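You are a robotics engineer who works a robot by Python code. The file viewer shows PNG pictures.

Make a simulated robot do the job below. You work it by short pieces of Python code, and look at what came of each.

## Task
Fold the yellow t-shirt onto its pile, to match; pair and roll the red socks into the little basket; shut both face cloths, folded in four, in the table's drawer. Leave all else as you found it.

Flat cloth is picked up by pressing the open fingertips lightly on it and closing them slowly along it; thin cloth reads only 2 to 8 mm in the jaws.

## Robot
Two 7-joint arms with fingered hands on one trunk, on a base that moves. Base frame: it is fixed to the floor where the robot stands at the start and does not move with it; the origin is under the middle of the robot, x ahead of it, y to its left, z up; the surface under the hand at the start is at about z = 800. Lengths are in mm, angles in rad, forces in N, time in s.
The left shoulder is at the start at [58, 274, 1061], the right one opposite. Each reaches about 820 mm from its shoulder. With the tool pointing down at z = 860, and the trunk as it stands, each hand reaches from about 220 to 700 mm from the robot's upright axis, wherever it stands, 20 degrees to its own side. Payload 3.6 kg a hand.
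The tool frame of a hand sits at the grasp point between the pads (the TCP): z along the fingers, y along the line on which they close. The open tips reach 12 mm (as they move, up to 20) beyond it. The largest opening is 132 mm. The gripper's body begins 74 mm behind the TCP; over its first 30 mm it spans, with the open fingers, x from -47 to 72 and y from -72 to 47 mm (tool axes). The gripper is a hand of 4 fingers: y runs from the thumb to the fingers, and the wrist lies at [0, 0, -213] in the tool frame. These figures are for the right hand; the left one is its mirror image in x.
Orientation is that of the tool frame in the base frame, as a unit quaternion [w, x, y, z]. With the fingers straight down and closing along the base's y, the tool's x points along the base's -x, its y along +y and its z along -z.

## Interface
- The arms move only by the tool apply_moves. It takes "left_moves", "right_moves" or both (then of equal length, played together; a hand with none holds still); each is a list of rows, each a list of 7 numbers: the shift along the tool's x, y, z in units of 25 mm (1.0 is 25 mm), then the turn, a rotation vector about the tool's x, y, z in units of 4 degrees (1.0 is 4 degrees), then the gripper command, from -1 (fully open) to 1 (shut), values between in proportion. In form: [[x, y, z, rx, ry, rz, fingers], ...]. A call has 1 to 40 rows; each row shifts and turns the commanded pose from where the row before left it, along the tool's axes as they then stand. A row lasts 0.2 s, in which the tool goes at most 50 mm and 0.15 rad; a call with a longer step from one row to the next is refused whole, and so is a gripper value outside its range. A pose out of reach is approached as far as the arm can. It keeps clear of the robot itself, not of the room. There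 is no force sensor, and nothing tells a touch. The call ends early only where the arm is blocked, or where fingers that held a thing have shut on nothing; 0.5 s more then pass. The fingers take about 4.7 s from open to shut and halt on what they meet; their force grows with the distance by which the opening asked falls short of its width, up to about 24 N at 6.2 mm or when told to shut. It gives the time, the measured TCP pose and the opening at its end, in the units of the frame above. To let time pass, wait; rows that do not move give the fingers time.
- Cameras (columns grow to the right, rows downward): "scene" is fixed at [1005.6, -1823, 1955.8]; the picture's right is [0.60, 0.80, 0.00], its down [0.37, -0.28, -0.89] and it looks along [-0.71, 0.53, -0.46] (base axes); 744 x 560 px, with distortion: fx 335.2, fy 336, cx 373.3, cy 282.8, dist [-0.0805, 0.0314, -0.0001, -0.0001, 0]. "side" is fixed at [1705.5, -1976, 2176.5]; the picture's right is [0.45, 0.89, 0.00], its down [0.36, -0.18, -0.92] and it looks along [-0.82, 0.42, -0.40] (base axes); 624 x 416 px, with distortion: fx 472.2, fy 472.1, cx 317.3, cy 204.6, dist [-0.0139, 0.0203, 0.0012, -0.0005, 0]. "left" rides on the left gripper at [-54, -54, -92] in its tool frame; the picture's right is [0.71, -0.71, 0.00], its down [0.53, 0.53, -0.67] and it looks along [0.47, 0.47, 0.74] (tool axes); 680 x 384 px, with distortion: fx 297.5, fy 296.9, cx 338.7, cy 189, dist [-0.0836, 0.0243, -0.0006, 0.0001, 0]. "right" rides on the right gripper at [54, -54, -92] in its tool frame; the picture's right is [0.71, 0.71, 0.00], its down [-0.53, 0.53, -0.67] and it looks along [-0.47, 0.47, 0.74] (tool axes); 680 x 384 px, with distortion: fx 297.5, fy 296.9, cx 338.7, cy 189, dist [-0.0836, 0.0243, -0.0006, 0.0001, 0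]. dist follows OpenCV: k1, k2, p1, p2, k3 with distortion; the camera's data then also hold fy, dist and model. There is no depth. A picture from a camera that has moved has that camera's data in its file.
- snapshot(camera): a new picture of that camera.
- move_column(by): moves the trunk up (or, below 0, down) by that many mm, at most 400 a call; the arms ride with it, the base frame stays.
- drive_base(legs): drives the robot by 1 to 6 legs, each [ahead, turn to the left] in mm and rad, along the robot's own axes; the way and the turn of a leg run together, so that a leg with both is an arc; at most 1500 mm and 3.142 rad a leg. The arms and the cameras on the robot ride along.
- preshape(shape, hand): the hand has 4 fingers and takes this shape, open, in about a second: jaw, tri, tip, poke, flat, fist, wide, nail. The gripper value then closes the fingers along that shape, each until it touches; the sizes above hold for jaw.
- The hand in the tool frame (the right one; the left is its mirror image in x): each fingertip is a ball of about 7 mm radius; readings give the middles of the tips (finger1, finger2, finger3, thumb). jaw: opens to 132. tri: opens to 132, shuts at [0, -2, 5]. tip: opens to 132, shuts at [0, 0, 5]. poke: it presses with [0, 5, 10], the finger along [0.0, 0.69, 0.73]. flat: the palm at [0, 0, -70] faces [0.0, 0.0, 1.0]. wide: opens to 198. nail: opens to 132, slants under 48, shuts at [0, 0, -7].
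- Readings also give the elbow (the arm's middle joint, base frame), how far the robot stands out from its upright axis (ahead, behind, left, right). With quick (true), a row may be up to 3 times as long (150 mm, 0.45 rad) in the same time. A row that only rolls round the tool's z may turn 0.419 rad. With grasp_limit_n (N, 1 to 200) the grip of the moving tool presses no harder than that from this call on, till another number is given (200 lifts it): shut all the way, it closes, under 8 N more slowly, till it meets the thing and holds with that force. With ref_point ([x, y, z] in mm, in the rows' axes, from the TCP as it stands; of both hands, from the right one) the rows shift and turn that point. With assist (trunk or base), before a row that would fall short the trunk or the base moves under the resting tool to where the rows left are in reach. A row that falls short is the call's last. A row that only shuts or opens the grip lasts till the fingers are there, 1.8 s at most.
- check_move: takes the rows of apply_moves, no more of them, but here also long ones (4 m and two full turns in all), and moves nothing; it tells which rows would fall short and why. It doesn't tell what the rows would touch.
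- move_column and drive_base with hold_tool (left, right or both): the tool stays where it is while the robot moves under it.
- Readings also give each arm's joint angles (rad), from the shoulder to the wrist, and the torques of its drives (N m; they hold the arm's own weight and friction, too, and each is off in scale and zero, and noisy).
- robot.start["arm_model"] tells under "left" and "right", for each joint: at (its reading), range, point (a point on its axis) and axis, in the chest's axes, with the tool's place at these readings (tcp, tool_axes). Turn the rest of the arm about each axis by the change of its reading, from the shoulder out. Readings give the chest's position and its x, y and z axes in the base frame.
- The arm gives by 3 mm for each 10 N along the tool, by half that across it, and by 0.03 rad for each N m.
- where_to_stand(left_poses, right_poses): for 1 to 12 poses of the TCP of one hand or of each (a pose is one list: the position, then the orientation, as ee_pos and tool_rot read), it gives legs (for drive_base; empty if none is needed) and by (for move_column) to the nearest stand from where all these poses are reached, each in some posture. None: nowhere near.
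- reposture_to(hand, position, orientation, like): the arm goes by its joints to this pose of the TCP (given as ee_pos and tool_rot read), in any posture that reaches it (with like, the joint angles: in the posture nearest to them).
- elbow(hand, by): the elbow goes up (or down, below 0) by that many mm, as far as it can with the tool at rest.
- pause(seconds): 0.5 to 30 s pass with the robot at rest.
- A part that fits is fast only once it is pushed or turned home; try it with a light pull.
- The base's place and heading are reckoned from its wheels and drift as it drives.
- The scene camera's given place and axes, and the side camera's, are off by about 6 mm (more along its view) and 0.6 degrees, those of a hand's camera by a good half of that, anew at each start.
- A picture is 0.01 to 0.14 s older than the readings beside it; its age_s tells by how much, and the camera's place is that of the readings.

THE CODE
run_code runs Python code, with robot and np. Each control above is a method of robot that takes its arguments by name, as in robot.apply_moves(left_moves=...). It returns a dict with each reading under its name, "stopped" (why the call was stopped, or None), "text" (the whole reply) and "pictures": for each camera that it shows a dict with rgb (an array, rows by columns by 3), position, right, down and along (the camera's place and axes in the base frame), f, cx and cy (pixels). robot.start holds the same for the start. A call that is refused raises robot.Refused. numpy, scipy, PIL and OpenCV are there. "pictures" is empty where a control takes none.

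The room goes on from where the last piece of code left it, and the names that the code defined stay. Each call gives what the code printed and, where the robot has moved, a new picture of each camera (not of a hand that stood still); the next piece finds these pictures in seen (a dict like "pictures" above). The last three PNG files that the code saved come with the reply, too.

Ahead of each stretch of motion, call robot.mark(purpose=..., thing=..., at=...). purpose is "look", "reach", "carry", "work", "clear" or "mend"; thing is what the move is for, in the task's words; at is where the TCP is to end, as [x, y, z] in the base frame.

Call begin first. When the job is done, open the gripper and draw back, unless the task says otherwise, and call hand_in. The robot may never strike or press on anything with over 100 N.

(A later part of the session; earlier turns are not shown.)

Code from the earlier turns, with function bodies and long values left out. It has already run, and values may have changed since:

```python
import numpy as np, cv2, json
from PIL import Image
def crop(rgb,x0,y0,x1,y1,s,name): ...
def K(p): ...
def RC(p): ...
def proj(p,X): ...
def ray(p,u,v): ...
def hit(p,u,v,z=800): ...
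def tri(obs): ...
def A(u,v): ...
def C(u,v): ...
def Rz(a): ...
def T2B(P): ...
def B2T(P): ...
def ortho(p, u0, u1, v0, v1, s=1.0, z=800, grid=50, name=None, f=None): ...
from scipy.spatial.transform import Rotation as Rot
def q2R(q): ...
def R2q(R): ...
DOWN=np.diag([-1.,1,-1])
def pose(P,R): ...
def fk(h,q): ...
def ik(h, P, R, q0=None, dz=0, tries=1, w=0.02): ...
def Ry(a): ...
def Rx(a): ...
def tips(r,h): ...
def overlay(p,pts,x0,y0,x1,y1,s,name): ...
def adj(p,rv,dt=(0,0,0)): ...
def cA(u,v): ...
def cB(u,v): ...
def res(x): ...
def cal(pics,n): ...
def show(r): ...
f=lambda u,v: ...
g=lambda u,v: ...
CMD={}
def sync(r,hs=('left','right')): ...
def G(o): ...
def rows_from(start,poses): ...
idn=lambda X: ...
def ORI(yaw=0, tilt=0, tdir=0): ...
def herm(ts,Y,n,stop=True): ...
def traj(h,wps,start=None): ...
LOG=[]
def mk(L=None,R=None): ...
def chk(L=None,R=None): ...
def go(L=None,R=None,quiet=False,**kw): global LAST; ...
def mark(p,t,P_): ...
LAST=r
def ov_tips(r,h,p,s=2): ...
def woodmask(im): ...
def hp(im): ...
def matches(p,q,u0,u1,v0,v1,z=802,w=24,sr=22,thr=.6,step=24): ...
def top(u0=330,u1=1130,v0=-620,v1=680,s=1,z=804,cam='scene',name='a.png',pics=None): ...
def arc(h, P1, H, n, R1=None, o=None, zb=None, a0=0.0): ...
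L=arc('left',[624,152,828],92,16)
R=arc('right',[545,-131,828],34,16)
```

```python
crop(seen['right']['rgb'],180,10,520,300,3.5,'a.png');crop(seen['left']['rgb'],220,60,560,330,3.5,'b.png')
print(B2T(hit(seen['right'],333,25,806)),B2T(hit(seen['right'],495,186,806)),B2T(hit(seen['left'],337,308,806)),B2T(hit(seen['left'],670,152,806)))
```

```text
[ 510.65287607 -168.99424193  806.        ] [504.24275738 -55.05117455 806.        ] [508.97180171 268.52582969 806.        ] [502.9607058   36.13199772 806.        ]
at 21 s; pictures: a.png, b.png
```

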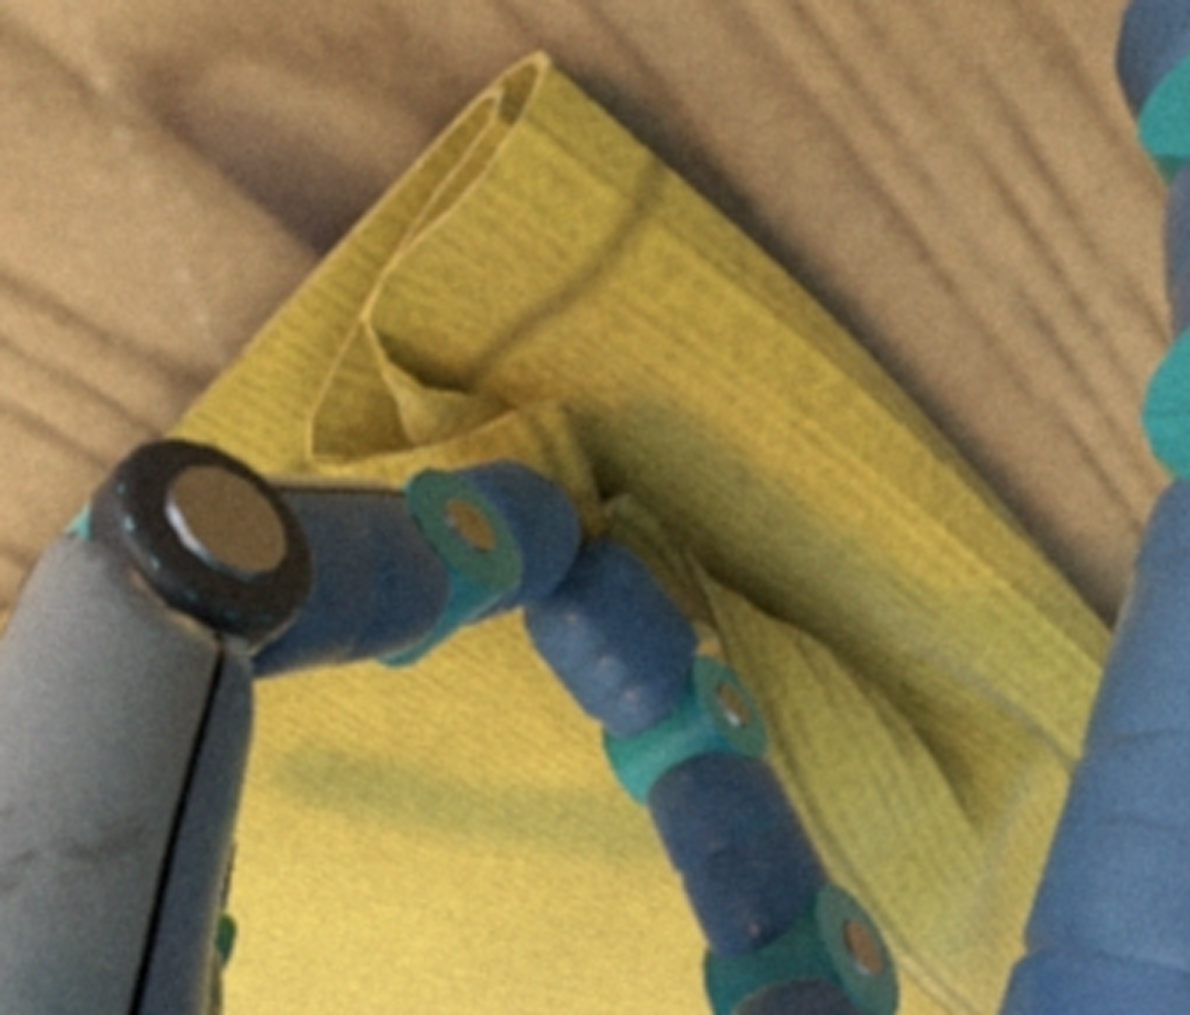

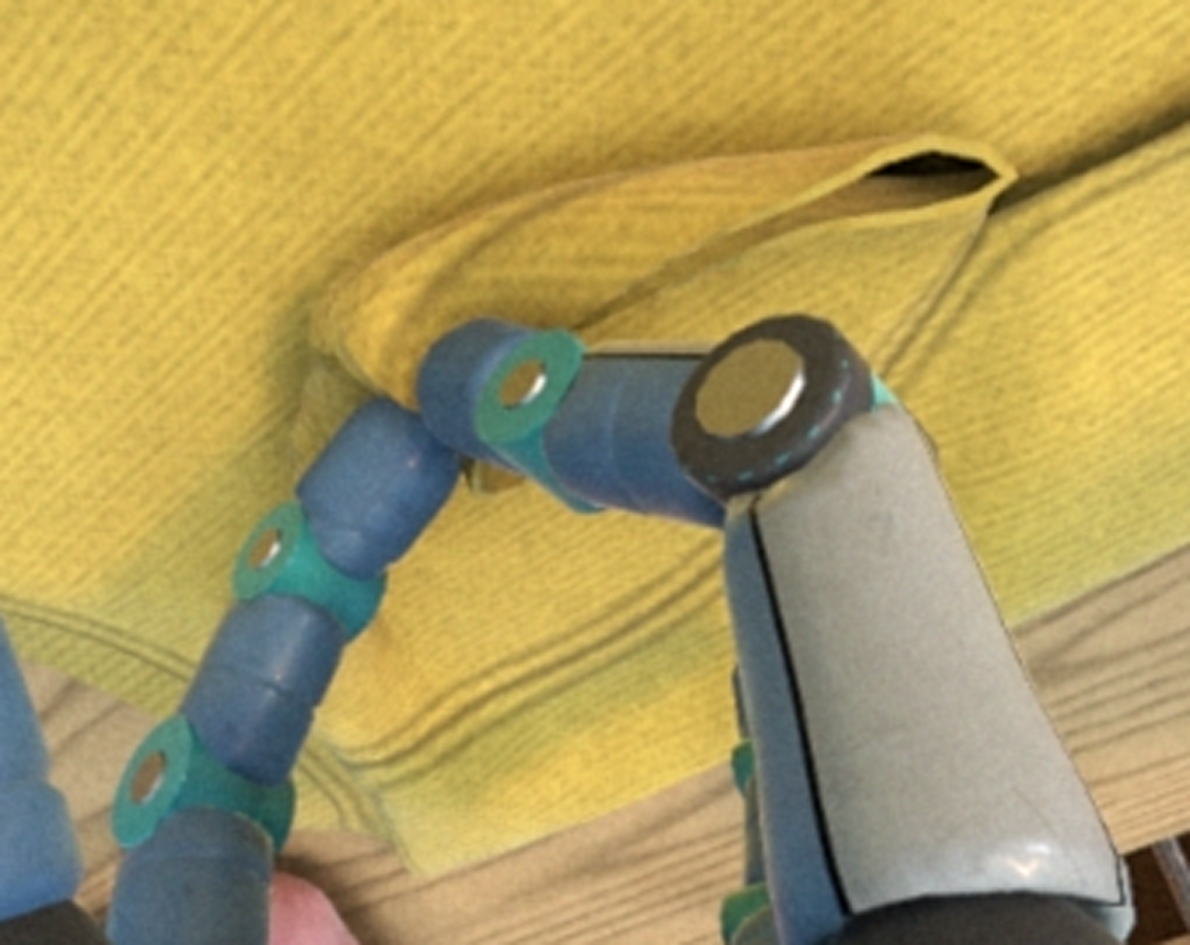

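```python
mark('clear','yellow t-shirt',[620,155,900])
L=traj('left',[(4,[628,152,832],None,22),(7,[632,152,850],None,38),(10,[620,155,900],None,42)])
R=traj('right',[(4,[548,-133,832],None,22),(7,[553,-135,850],None,38),(10,[548,-139,900],None,42)])
if chk(L,R): r=go(L,R)
top(330,950,-260,380,1.8);
```

```text
left_moves 10 max step 22.9 max rot 0.0
right_moves 10 max step 22.3 max rot 0.0
every row is in reach
left at [619.  155.1 902. ] err [-1.   0.1  2. ] [-0.002 -0.     0.   ] open 40.9 tips [[-95.6, 0.7, -10.1], [-0.2, 27.1, 4.5], [96.2, 0.0, -8.0], [-0.4, -28.4, 5.7]] q [ 1.79  0.51 -1.46  0.79 -1.34  1.58 -0.93]
right at [ 547.3 -139.3  901.8] err [-0.7 -0.3  1.8] [-0.002 -0.     0.   ] open 42.0 tips [[95.6, 0.0, -9.5], [-0.2, 28.1, 4.9], [-91.9, 0.1, -5.9], [0.0, -27.3, 4.4]] q [ 1.54  0.7  -1.03  1.35 -1.62  1.78  2.52]
at 23 s; pictures: scene, right, left, side, a.png
```

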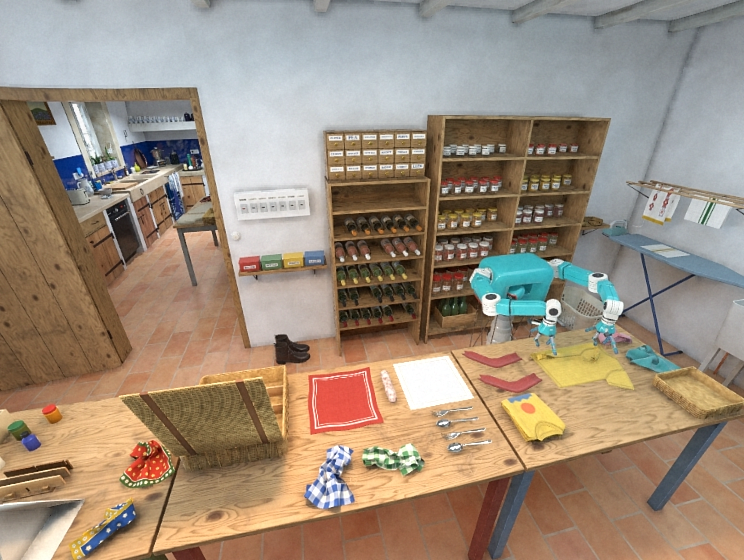

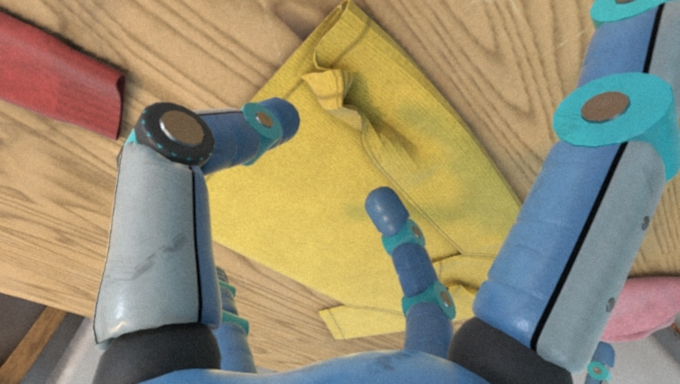

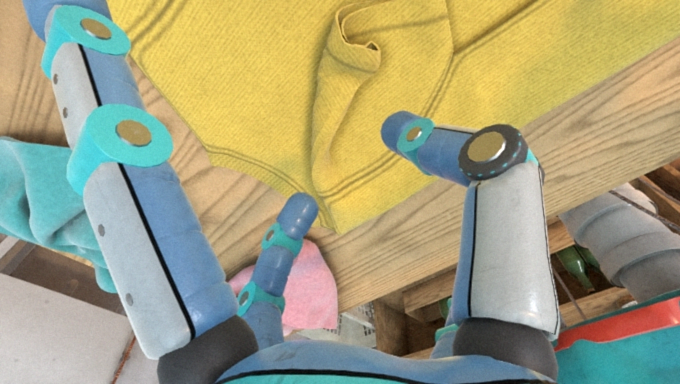

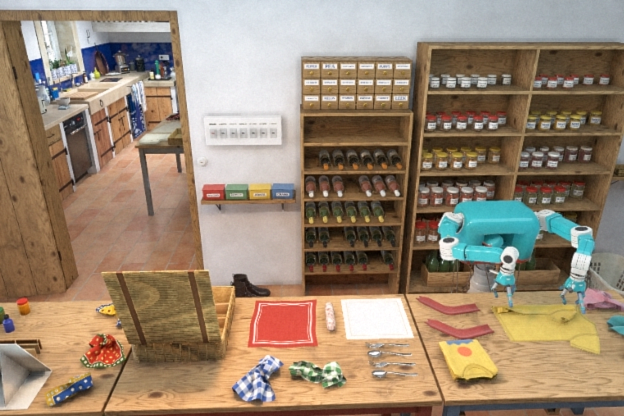

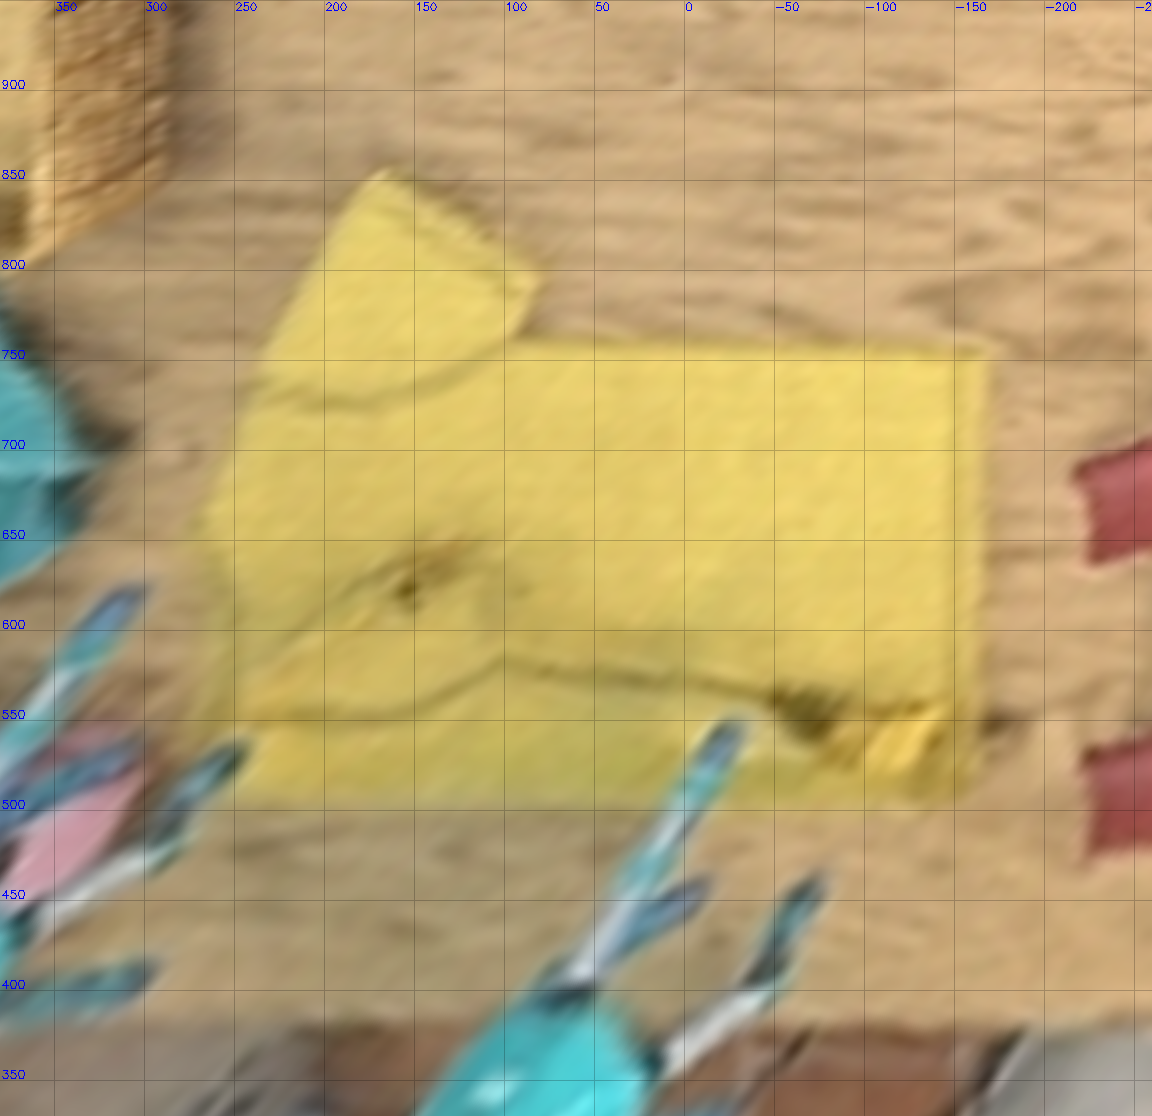

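```python
S4=dict(seen)
crop(seen['right']['rgb'],240,0,520,230,4.5,'a.png');crop(seen['left']['rgb'],240,0,520,250,4.5,'b.png')
i1=ortho(seen['left'],460,800,-20,320,2,z=808);i2=ortho(seen['right'],460,800,-220,120,2,z=808)
Image.fromarray(np.hstack([i1,i2])).save('c.png')
```

```text
at 23 s; pictures: a.png, b.png, c.png
```

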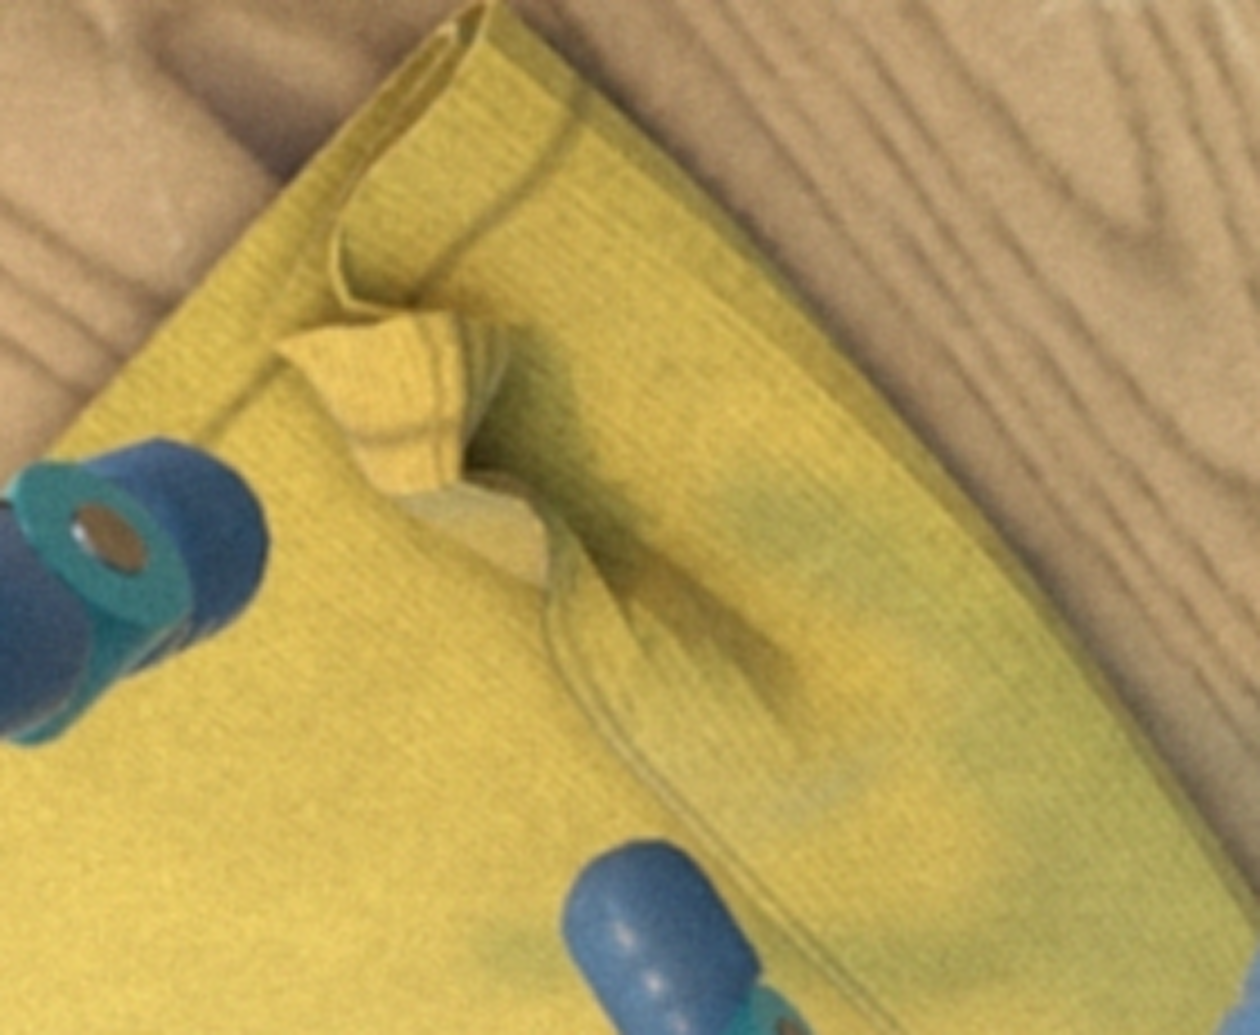

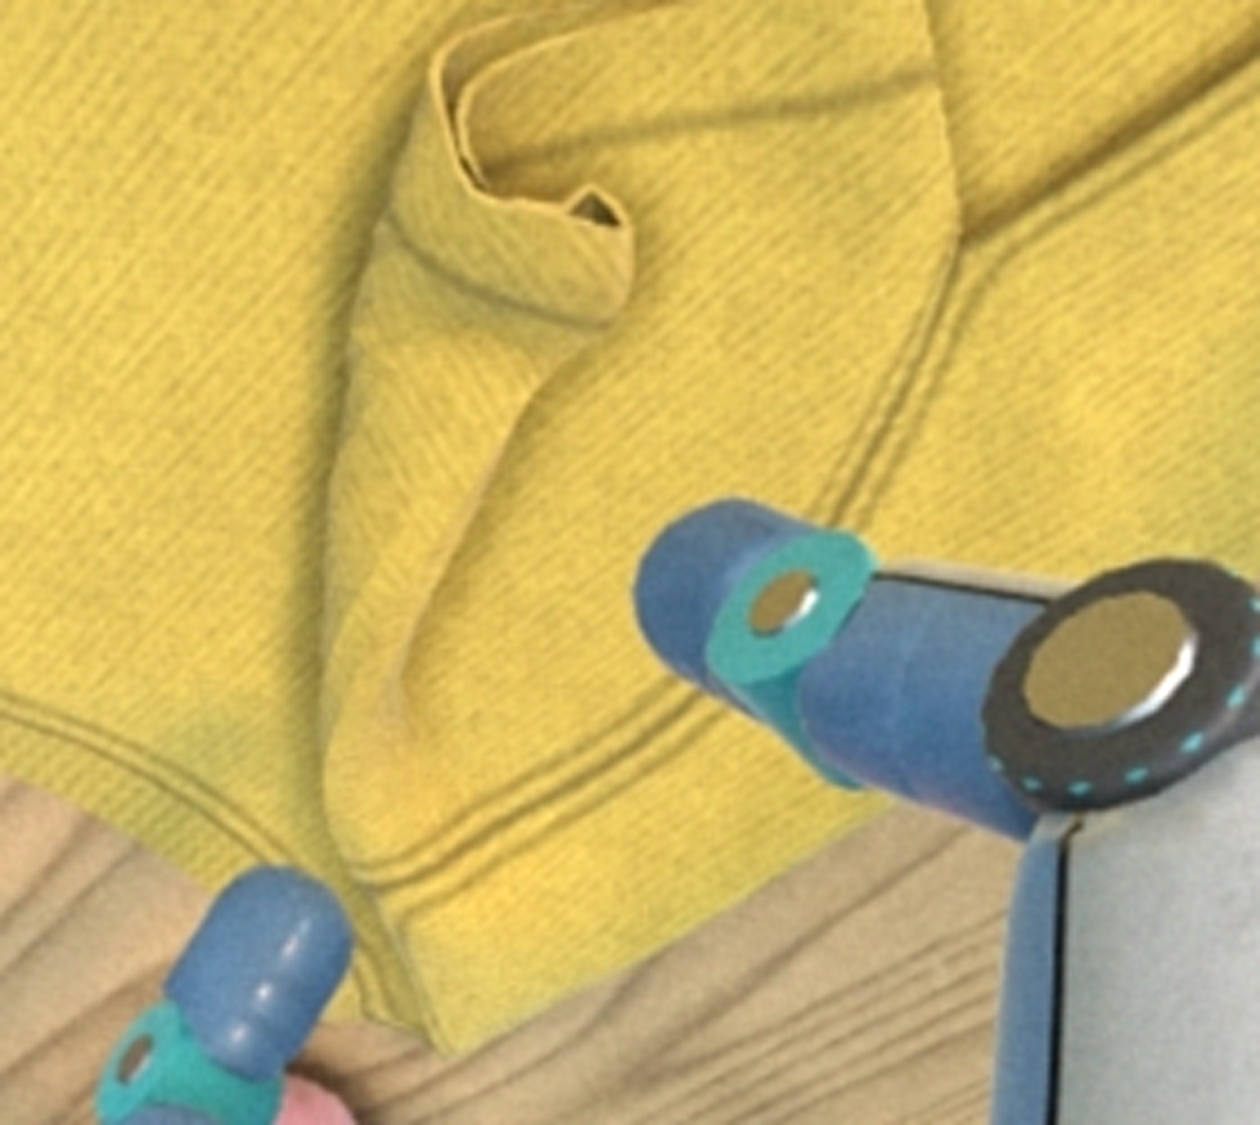

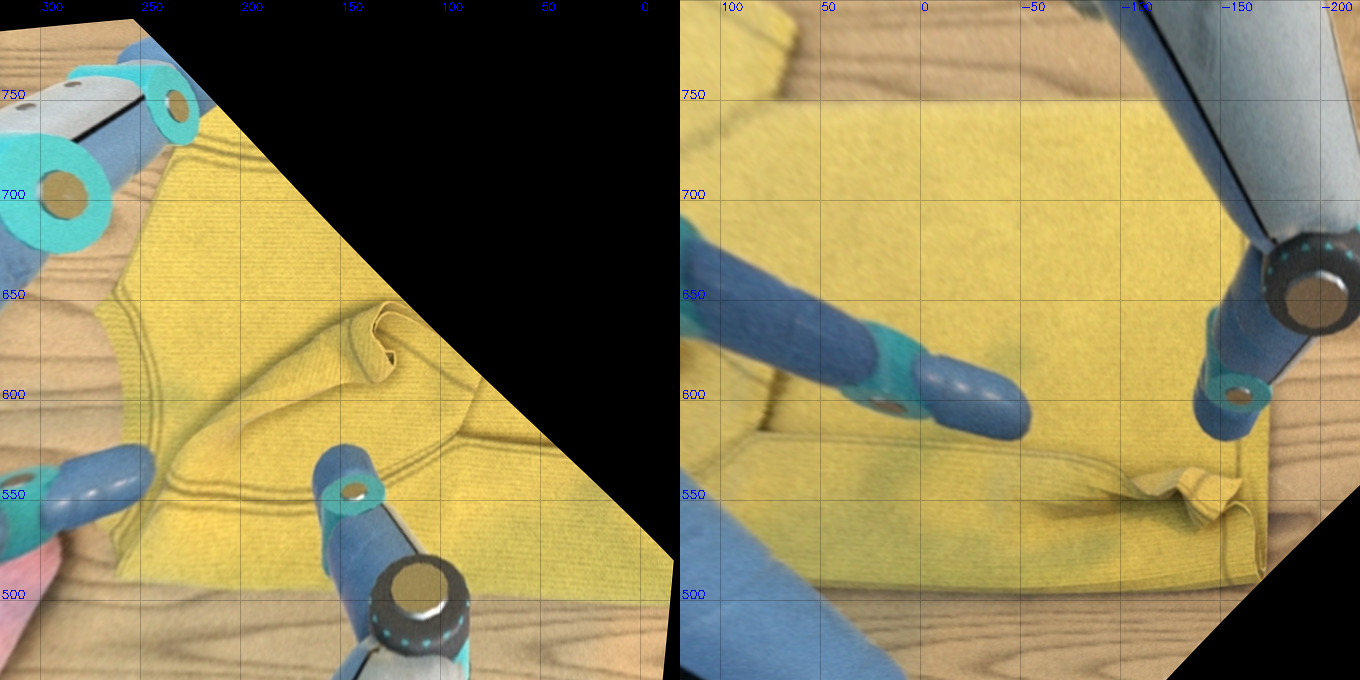

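```python
X,e=tri([(S4['left'],453,53),(S4['right'],462,255)]);print('armpit',B2T(X),e)
# sleeve-cuff lower corner and hem fold corner in two poses of the same camera
prev=LOG[-2]['pictures']
X,e=tri([(prev['right'],333,25),(S4['right'],349,0)]);print('hem fold corner',B2T(X),e)
X,e=tri([(prev['left'],337,308),(S4['left'],340,234)]);print('shoulder fold corner',B2T(X),e)
for z in (810,820,830): print(z,B2T(hit(S4['left'],378,48,z)).round(),B2T(hit(S4['right'],339,70,z)).round(),B2T(hit(S4['right'],302,77,z)).round())
```

```text
armpit [585.02312028  90.4265391  805.47758876] [np.float64(2.315954778489998), np.float64(2.3159547784900574)]
Traceback (most recent call last):
  File "code26", line 5, in <module>
    X,e=tri([(prev['right'],333,25),(S4['right'],349,0)]);print('hem fold corner',B2T(X),e)
              ~~~~^^^^^^^^^
KeyError: 'right'
at 23 s; pictures: none, as the robot has not moved
```

```python
mark('work','yellow t-shirt',[668,168,820])
L=traj('left',[(5,[580,148,840],None,16),(7,[584,148,820.5]),(14,[664,166,819],ORI(0,5)),(17,[668,168,860],ORI(0,7))])
R=traj('right',[(5,[516,-142,840],None,16),(7,[520,-142,822]),(14,[598,-147,819]),(17,[606,-147,860])])
if chk(L,R): r=go(L,R)
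top(330,950,-260,380,1.8);
```

```text
left_moves 17 max step 19.8 max rot 0.017
right_moves 17 max step 20.0 max rot 0.0
every row is in reach
left at [667.5 168.7 862. ] err [-0.5  0.7  2. ] [-0.003  0.001 -0.   ] open 16.2 tips [[-93.5, -0.4, -8.4], [0.0, 13.1, 5.2], [96.2, 0.0, -8.0], [0.1, -14.2, 5.5]] q [ 1.73  0.41 -1.51  0.57 -1.38  1.43 -1.07]
right at [ 606.  -146.9  862.3] err [0.  0.1 2.3] [-0.005  0.003  0.003] open 15.4 tips [[94.7, 0.4, -8.1], [-0.5, 15.7, 5.4], [-94.6, 0.1, -7.2], [0.6, -15.1, 5.3]] q [ 1.55  0.56 -1.09  0.97 -1.69  1.69  2.27]
at 27 s; pictures: scene, right, left, side, a.png
```

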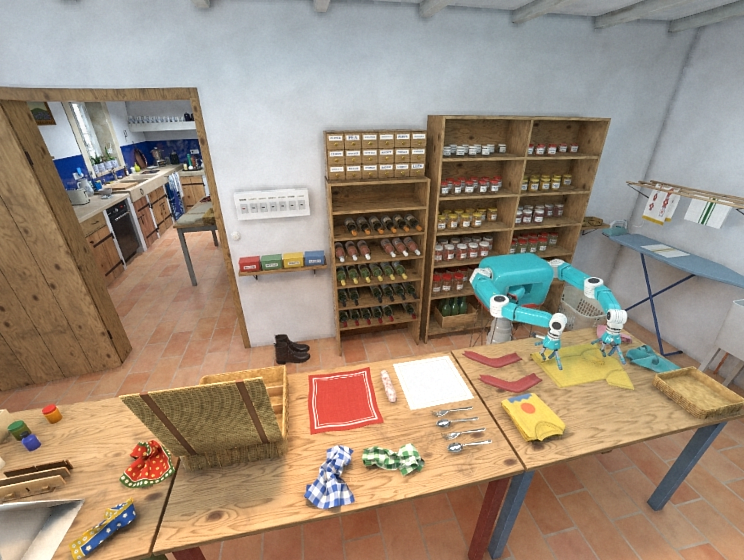

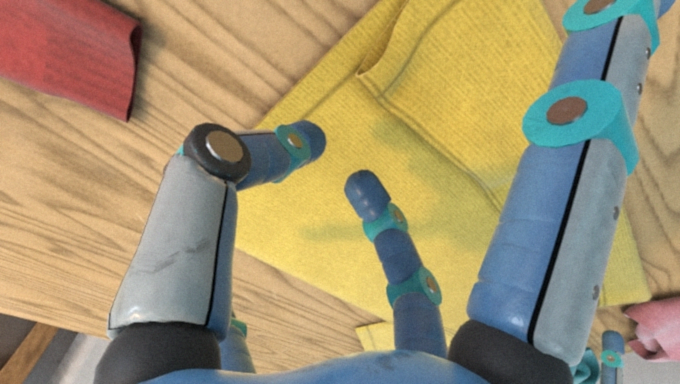

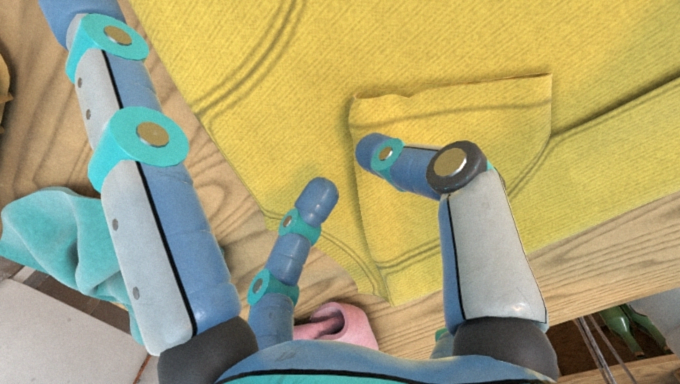

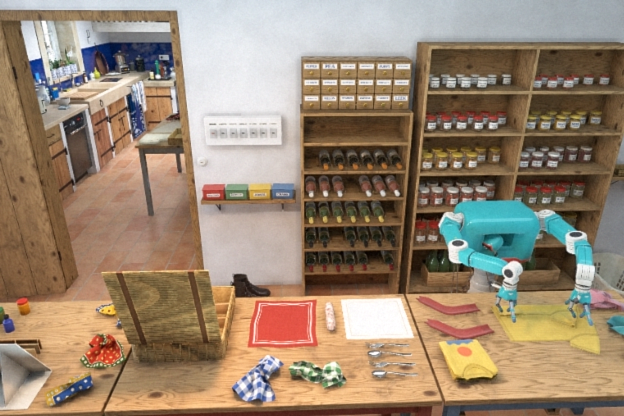

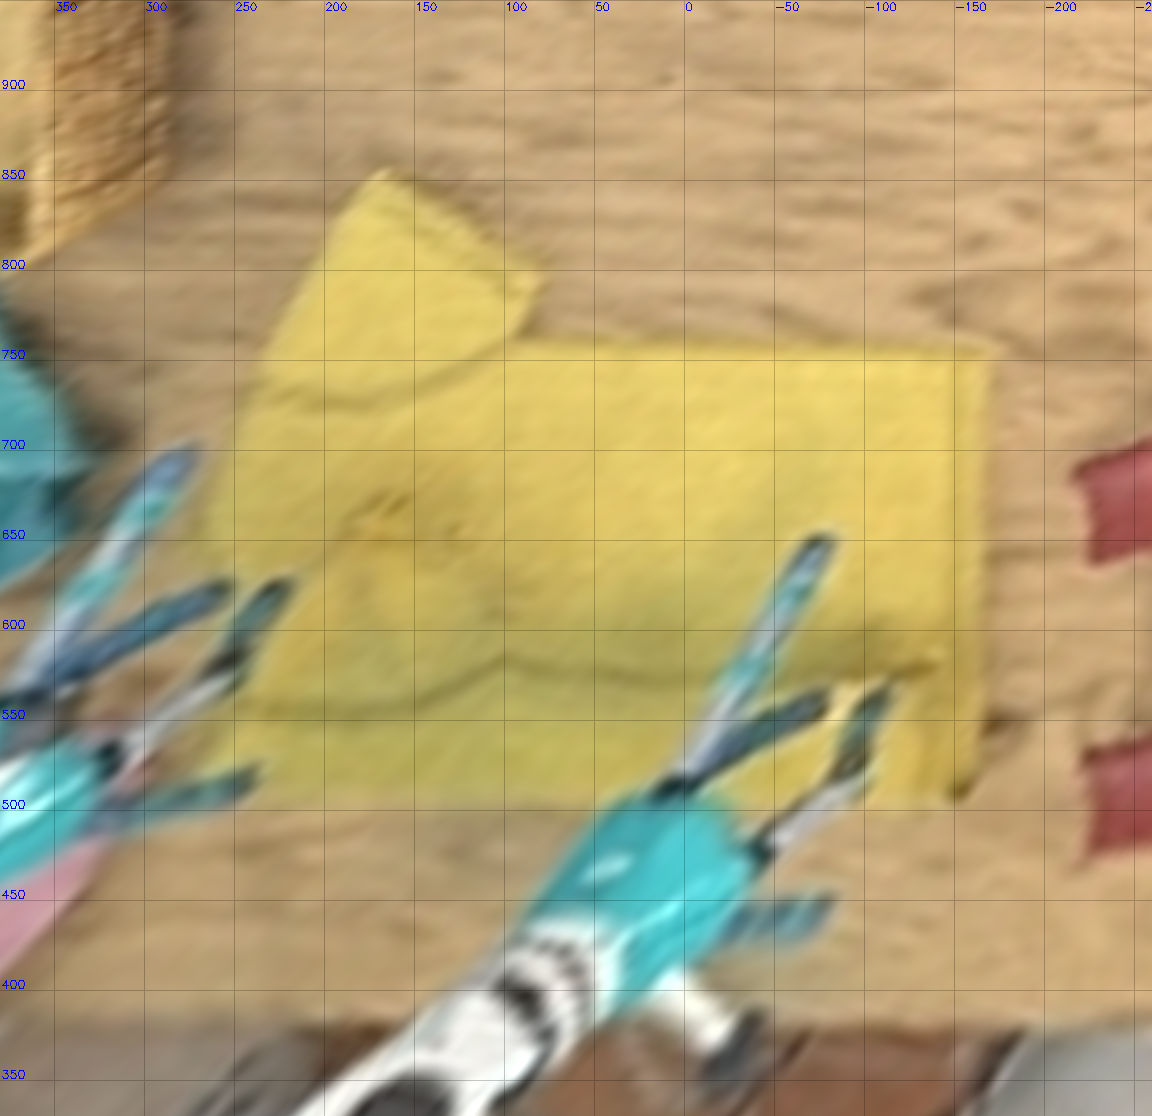

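```python
mark('reach','yellow t-shirt',[822,155,815])
def drive(legs,**kw):
    global LAST
    r=robot.drive_base(legs=[[float(a),float(b)] for a,b in legs],**kw);LAST=r;LOG.append(r);show(r);sync(r)
    if r['stopped']:print(r['text'])
    return r
r=drive([[195,0]])
S5=dict(seen)
```

```text
t 29.4 stopped None base [184.7, -61.8, -0.414] T [193.9  18. ]
left [862.8 169.  862.8] z [ 0.12 -0.   -0.99] y [-0.  1. -0.] open 16.2 tip q [1.735, 0.408, -1.508, 0.565, -1.381, 1.426, -1.066] elb [ 570.  282. 1079.]
right [ 801.7 -145.7  862.3] z [-0. -0. -1.] y [-0.  1. -0.] open 15.4 tip q [1.55, 0.559, -1.093, 0.972, -1.688, 1.691, 2.274] elb [ 565. -309. 1047.]
at 29 s; pictures: scene, right, left, side
```

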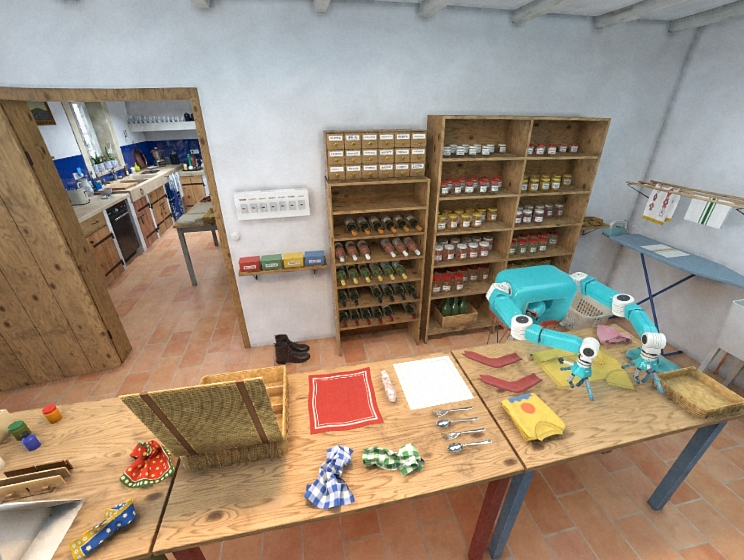

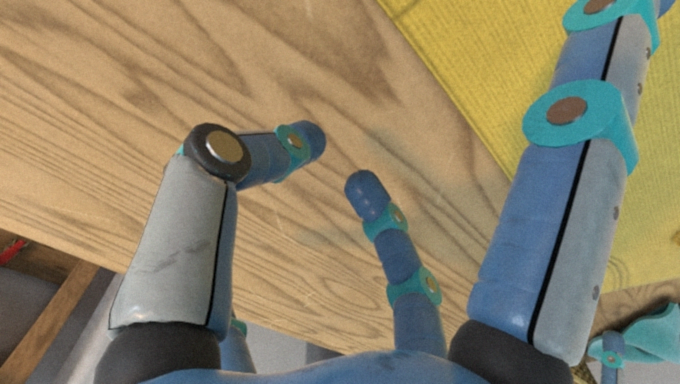

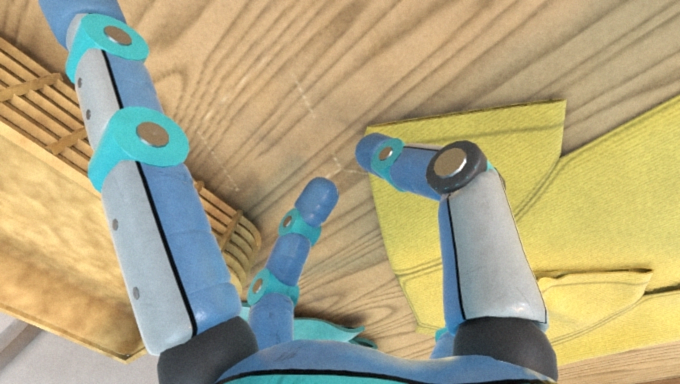

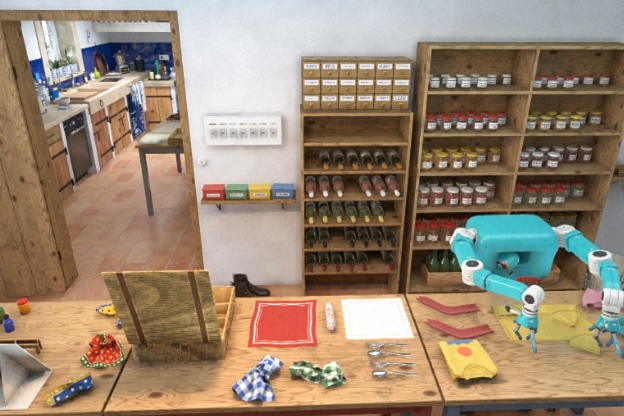

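```python
def H(cam,u,v,z=803,pics=None): return B2T(hit(cal(pics or seen,cam),u,v,z)).round(1)
print('sleeve tip',H('left',366,127),'cuff low',H('left',566,100),'armpit',H('left',562,157),'side',H('left',678,97),'shoulder',H('left',400,283))
print('near sleeve tip',H('left',541,275,806), 'edge',H('right',380,0),H('right',500,166))
i1=ortho(seen['left'],560,900,-20,320,2,z=803);i2=ortho(seen['right'],560,900,-220,120,2,z=803)
Image.fromarray(np.hstack([i1,i2])).save('c.png')
```

```text
sleeve tip [851.1 165.9 803. ] cuff low [792.  76. 803.] armpit [758.5  91.1 803. ] side [755.5  32.9 803. ] shoulder [722.1 240.7 803. ]
near sleeve tip [661.5 144.8 806. ] edge [ 751.7 -171.3  803. ] [755.1 -44.5 803. ]
at 29 s; pictures: c.png
```

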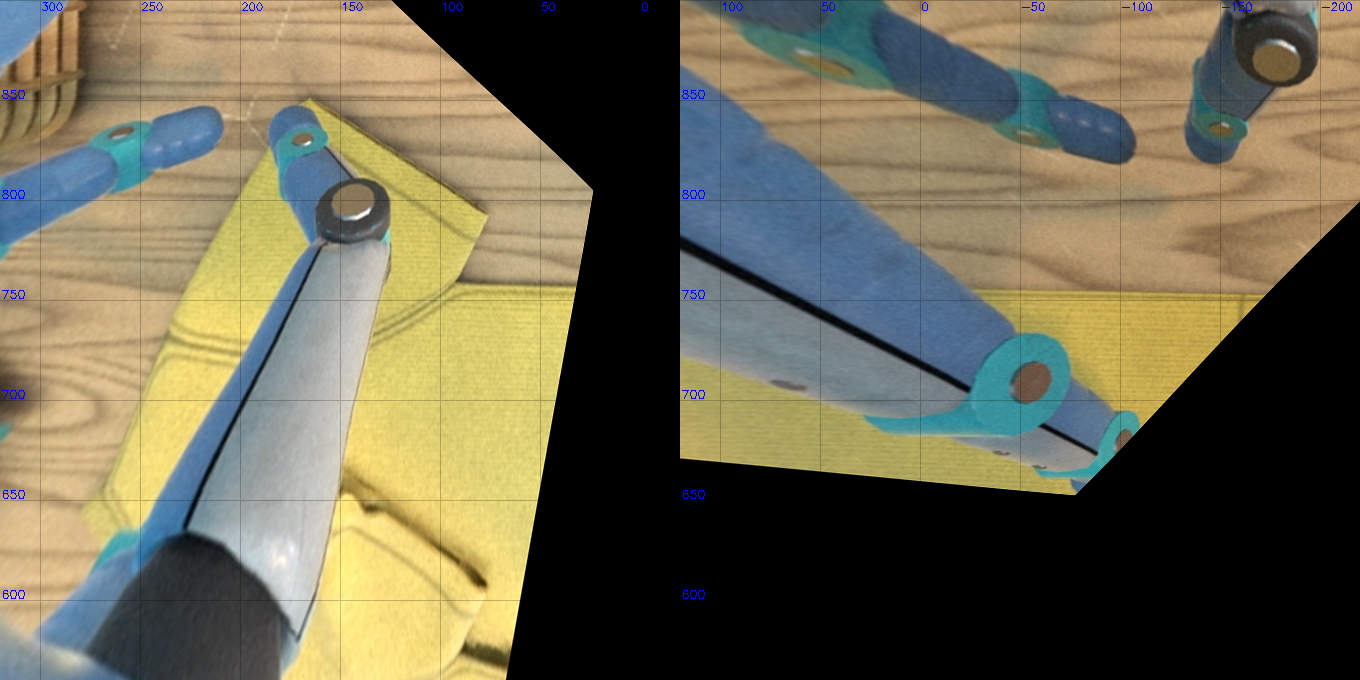

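```python
L=traj('left',[(6,[825,153,826],DOWN,36),(9,[825,153,810]),(10,None,None,36),(19,[825,153,810],None,0),(21,None,None,0)])
R=traj('right',[(6,[744,-147,826],DOWN,36),(9,[744,-147,810]),(10,None,None,36),(19,[744,-147,810],None,0),(21,None,None,0)])
if chk(L,R): r=go(L,R)
mark('work','yellow t-shirt',[560,153,830])
r=go(traj('left',[(4,[821,153,838])]),traj('right',[(4,[740,-147,830])]))
```

```text
left_moves 21 max step 12.8 max rot 0.029
right_moves 21 max step 16.0 max rot 0.002
every row is in reach
left at [825.1 153.7 809.8] err [ 0.1  0.7 -0.2] [-0.002 -0.002  0.003] open 11.5 tips [[-75.0, 0.7, 3.6], [0.4, 4.6, 0.0], [76.3, 0.1, 3.0], [0.4, -5.6, 2.2]] q [ 1.66  0.41 -1.52  0.68 -1.36  1.44 -0.98]
right at [ 743.3 -146.8  809.8] err [-0.7  0.2 -0.2] [ 0.002  0.002 -0.002] open 14.3 tips [[76.3, 0.2, 3.9], [0.2, 7.3, 1.4], [-74.3, -0.5, 3.6], [-0.6, -8.3, 3.2]] q [ 1.39  0.69 -1.1   1.37 -1.71  1.63  2.51]
left at [821.5 153.6 837.5] err [ 0.5  0.6 -0.5] [-0.001 -0.004  0.003] open 11.5 tips [[-75.0, 0.7, 3.6], [0.4, 4.6, 0.0], [76.1, 0.2, 4.5], [-0.5, -5.7, 1.7]] q [ 1.7   0.45 -1.5   0.75 -1.35  1.47 -0.95]
right at [ 740.3 -147.2  829.6] err [ 0.3 -0.2 -0.4] [ 0.002  0.    -0.004] open 14.3 tips [[76.3, 0.2, 3.9], [0.2, 7.3, 1.4], [-74.3, -0.5, 3.6], [-0.6, -8.3, 3.2]] q [ 1.42  0.7  -1.09  1.4  -1.69  1.66  2.53]
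at 37 s; pictures: scene, right, left, side
```

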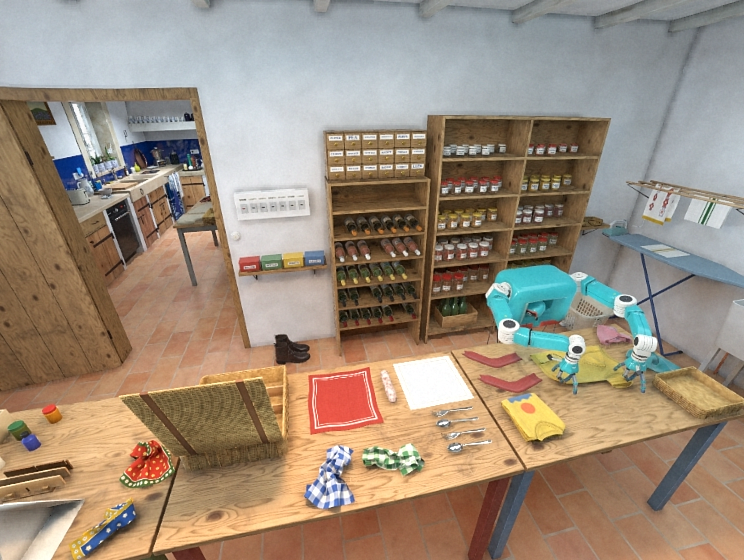

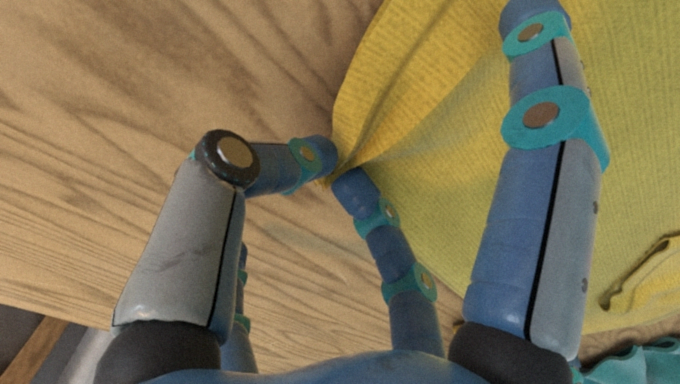

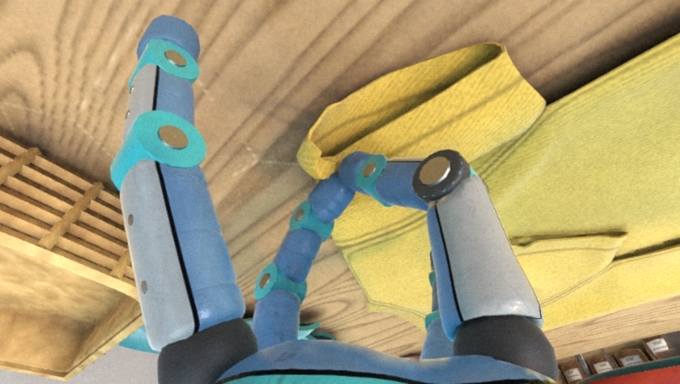

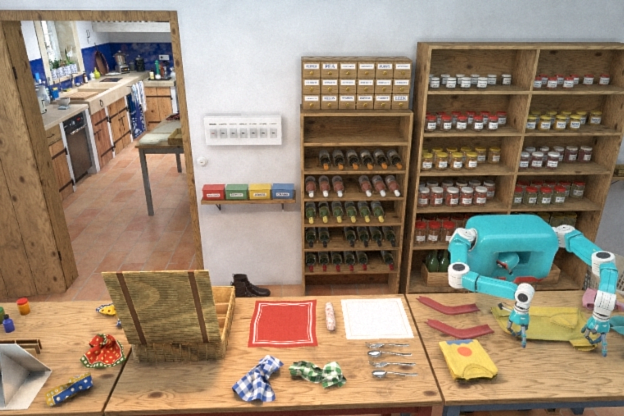

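```python
L=arc('left',[560,153,834],92,16);R=arc('right',[640,-146,832],36,16,R1=ORI(18))
if chk(L,R): r=go(L,R)
top(330,950,-260,380,1.8);
i1=ortho(seen['left'],460,800,-20,320,2,z=806);i2=ortho(seen['right'],460,800,-220,120,2,z=806)
Image.fromarray(np.hstack([i1,i2])).save('c.png')
```

```text
left_moves 16 max step 33.6 max rot 0.0
right_moves 16 max step 12.9 max rot 0.04
every row is in reach
left at [560.2 153.8 833.2] err [ 0.2  0.8 -0.8] [0.002 0.002 0.003] open 11.5 tips [[-75.0, 0.7, 3.6], [0.4, 4.6, 0.0], [76.1, 0.2, 4.5], [-0.5, -5.7, 1.7]] q [ 1.72  0.92 -1.52  2.16 -1.48  1.32  0.  ]
right at [ 639.7 -146.   831.7] err [-0.3  0.  -0.3] [ 0.002  0.001 -0.003] open 14.3 tips [[76.3, 0.2, 3.9], [0.2, 7.3, 1.4], [-74.3, -0.5, 3.6], [-0.6, -8.3, 3.2]] q [ 1.33  0.85 -1.06  1.88 -1.65  1.68  2.53]
at 41 s; pictures: scene, right, left, side, a.png, c.png
```

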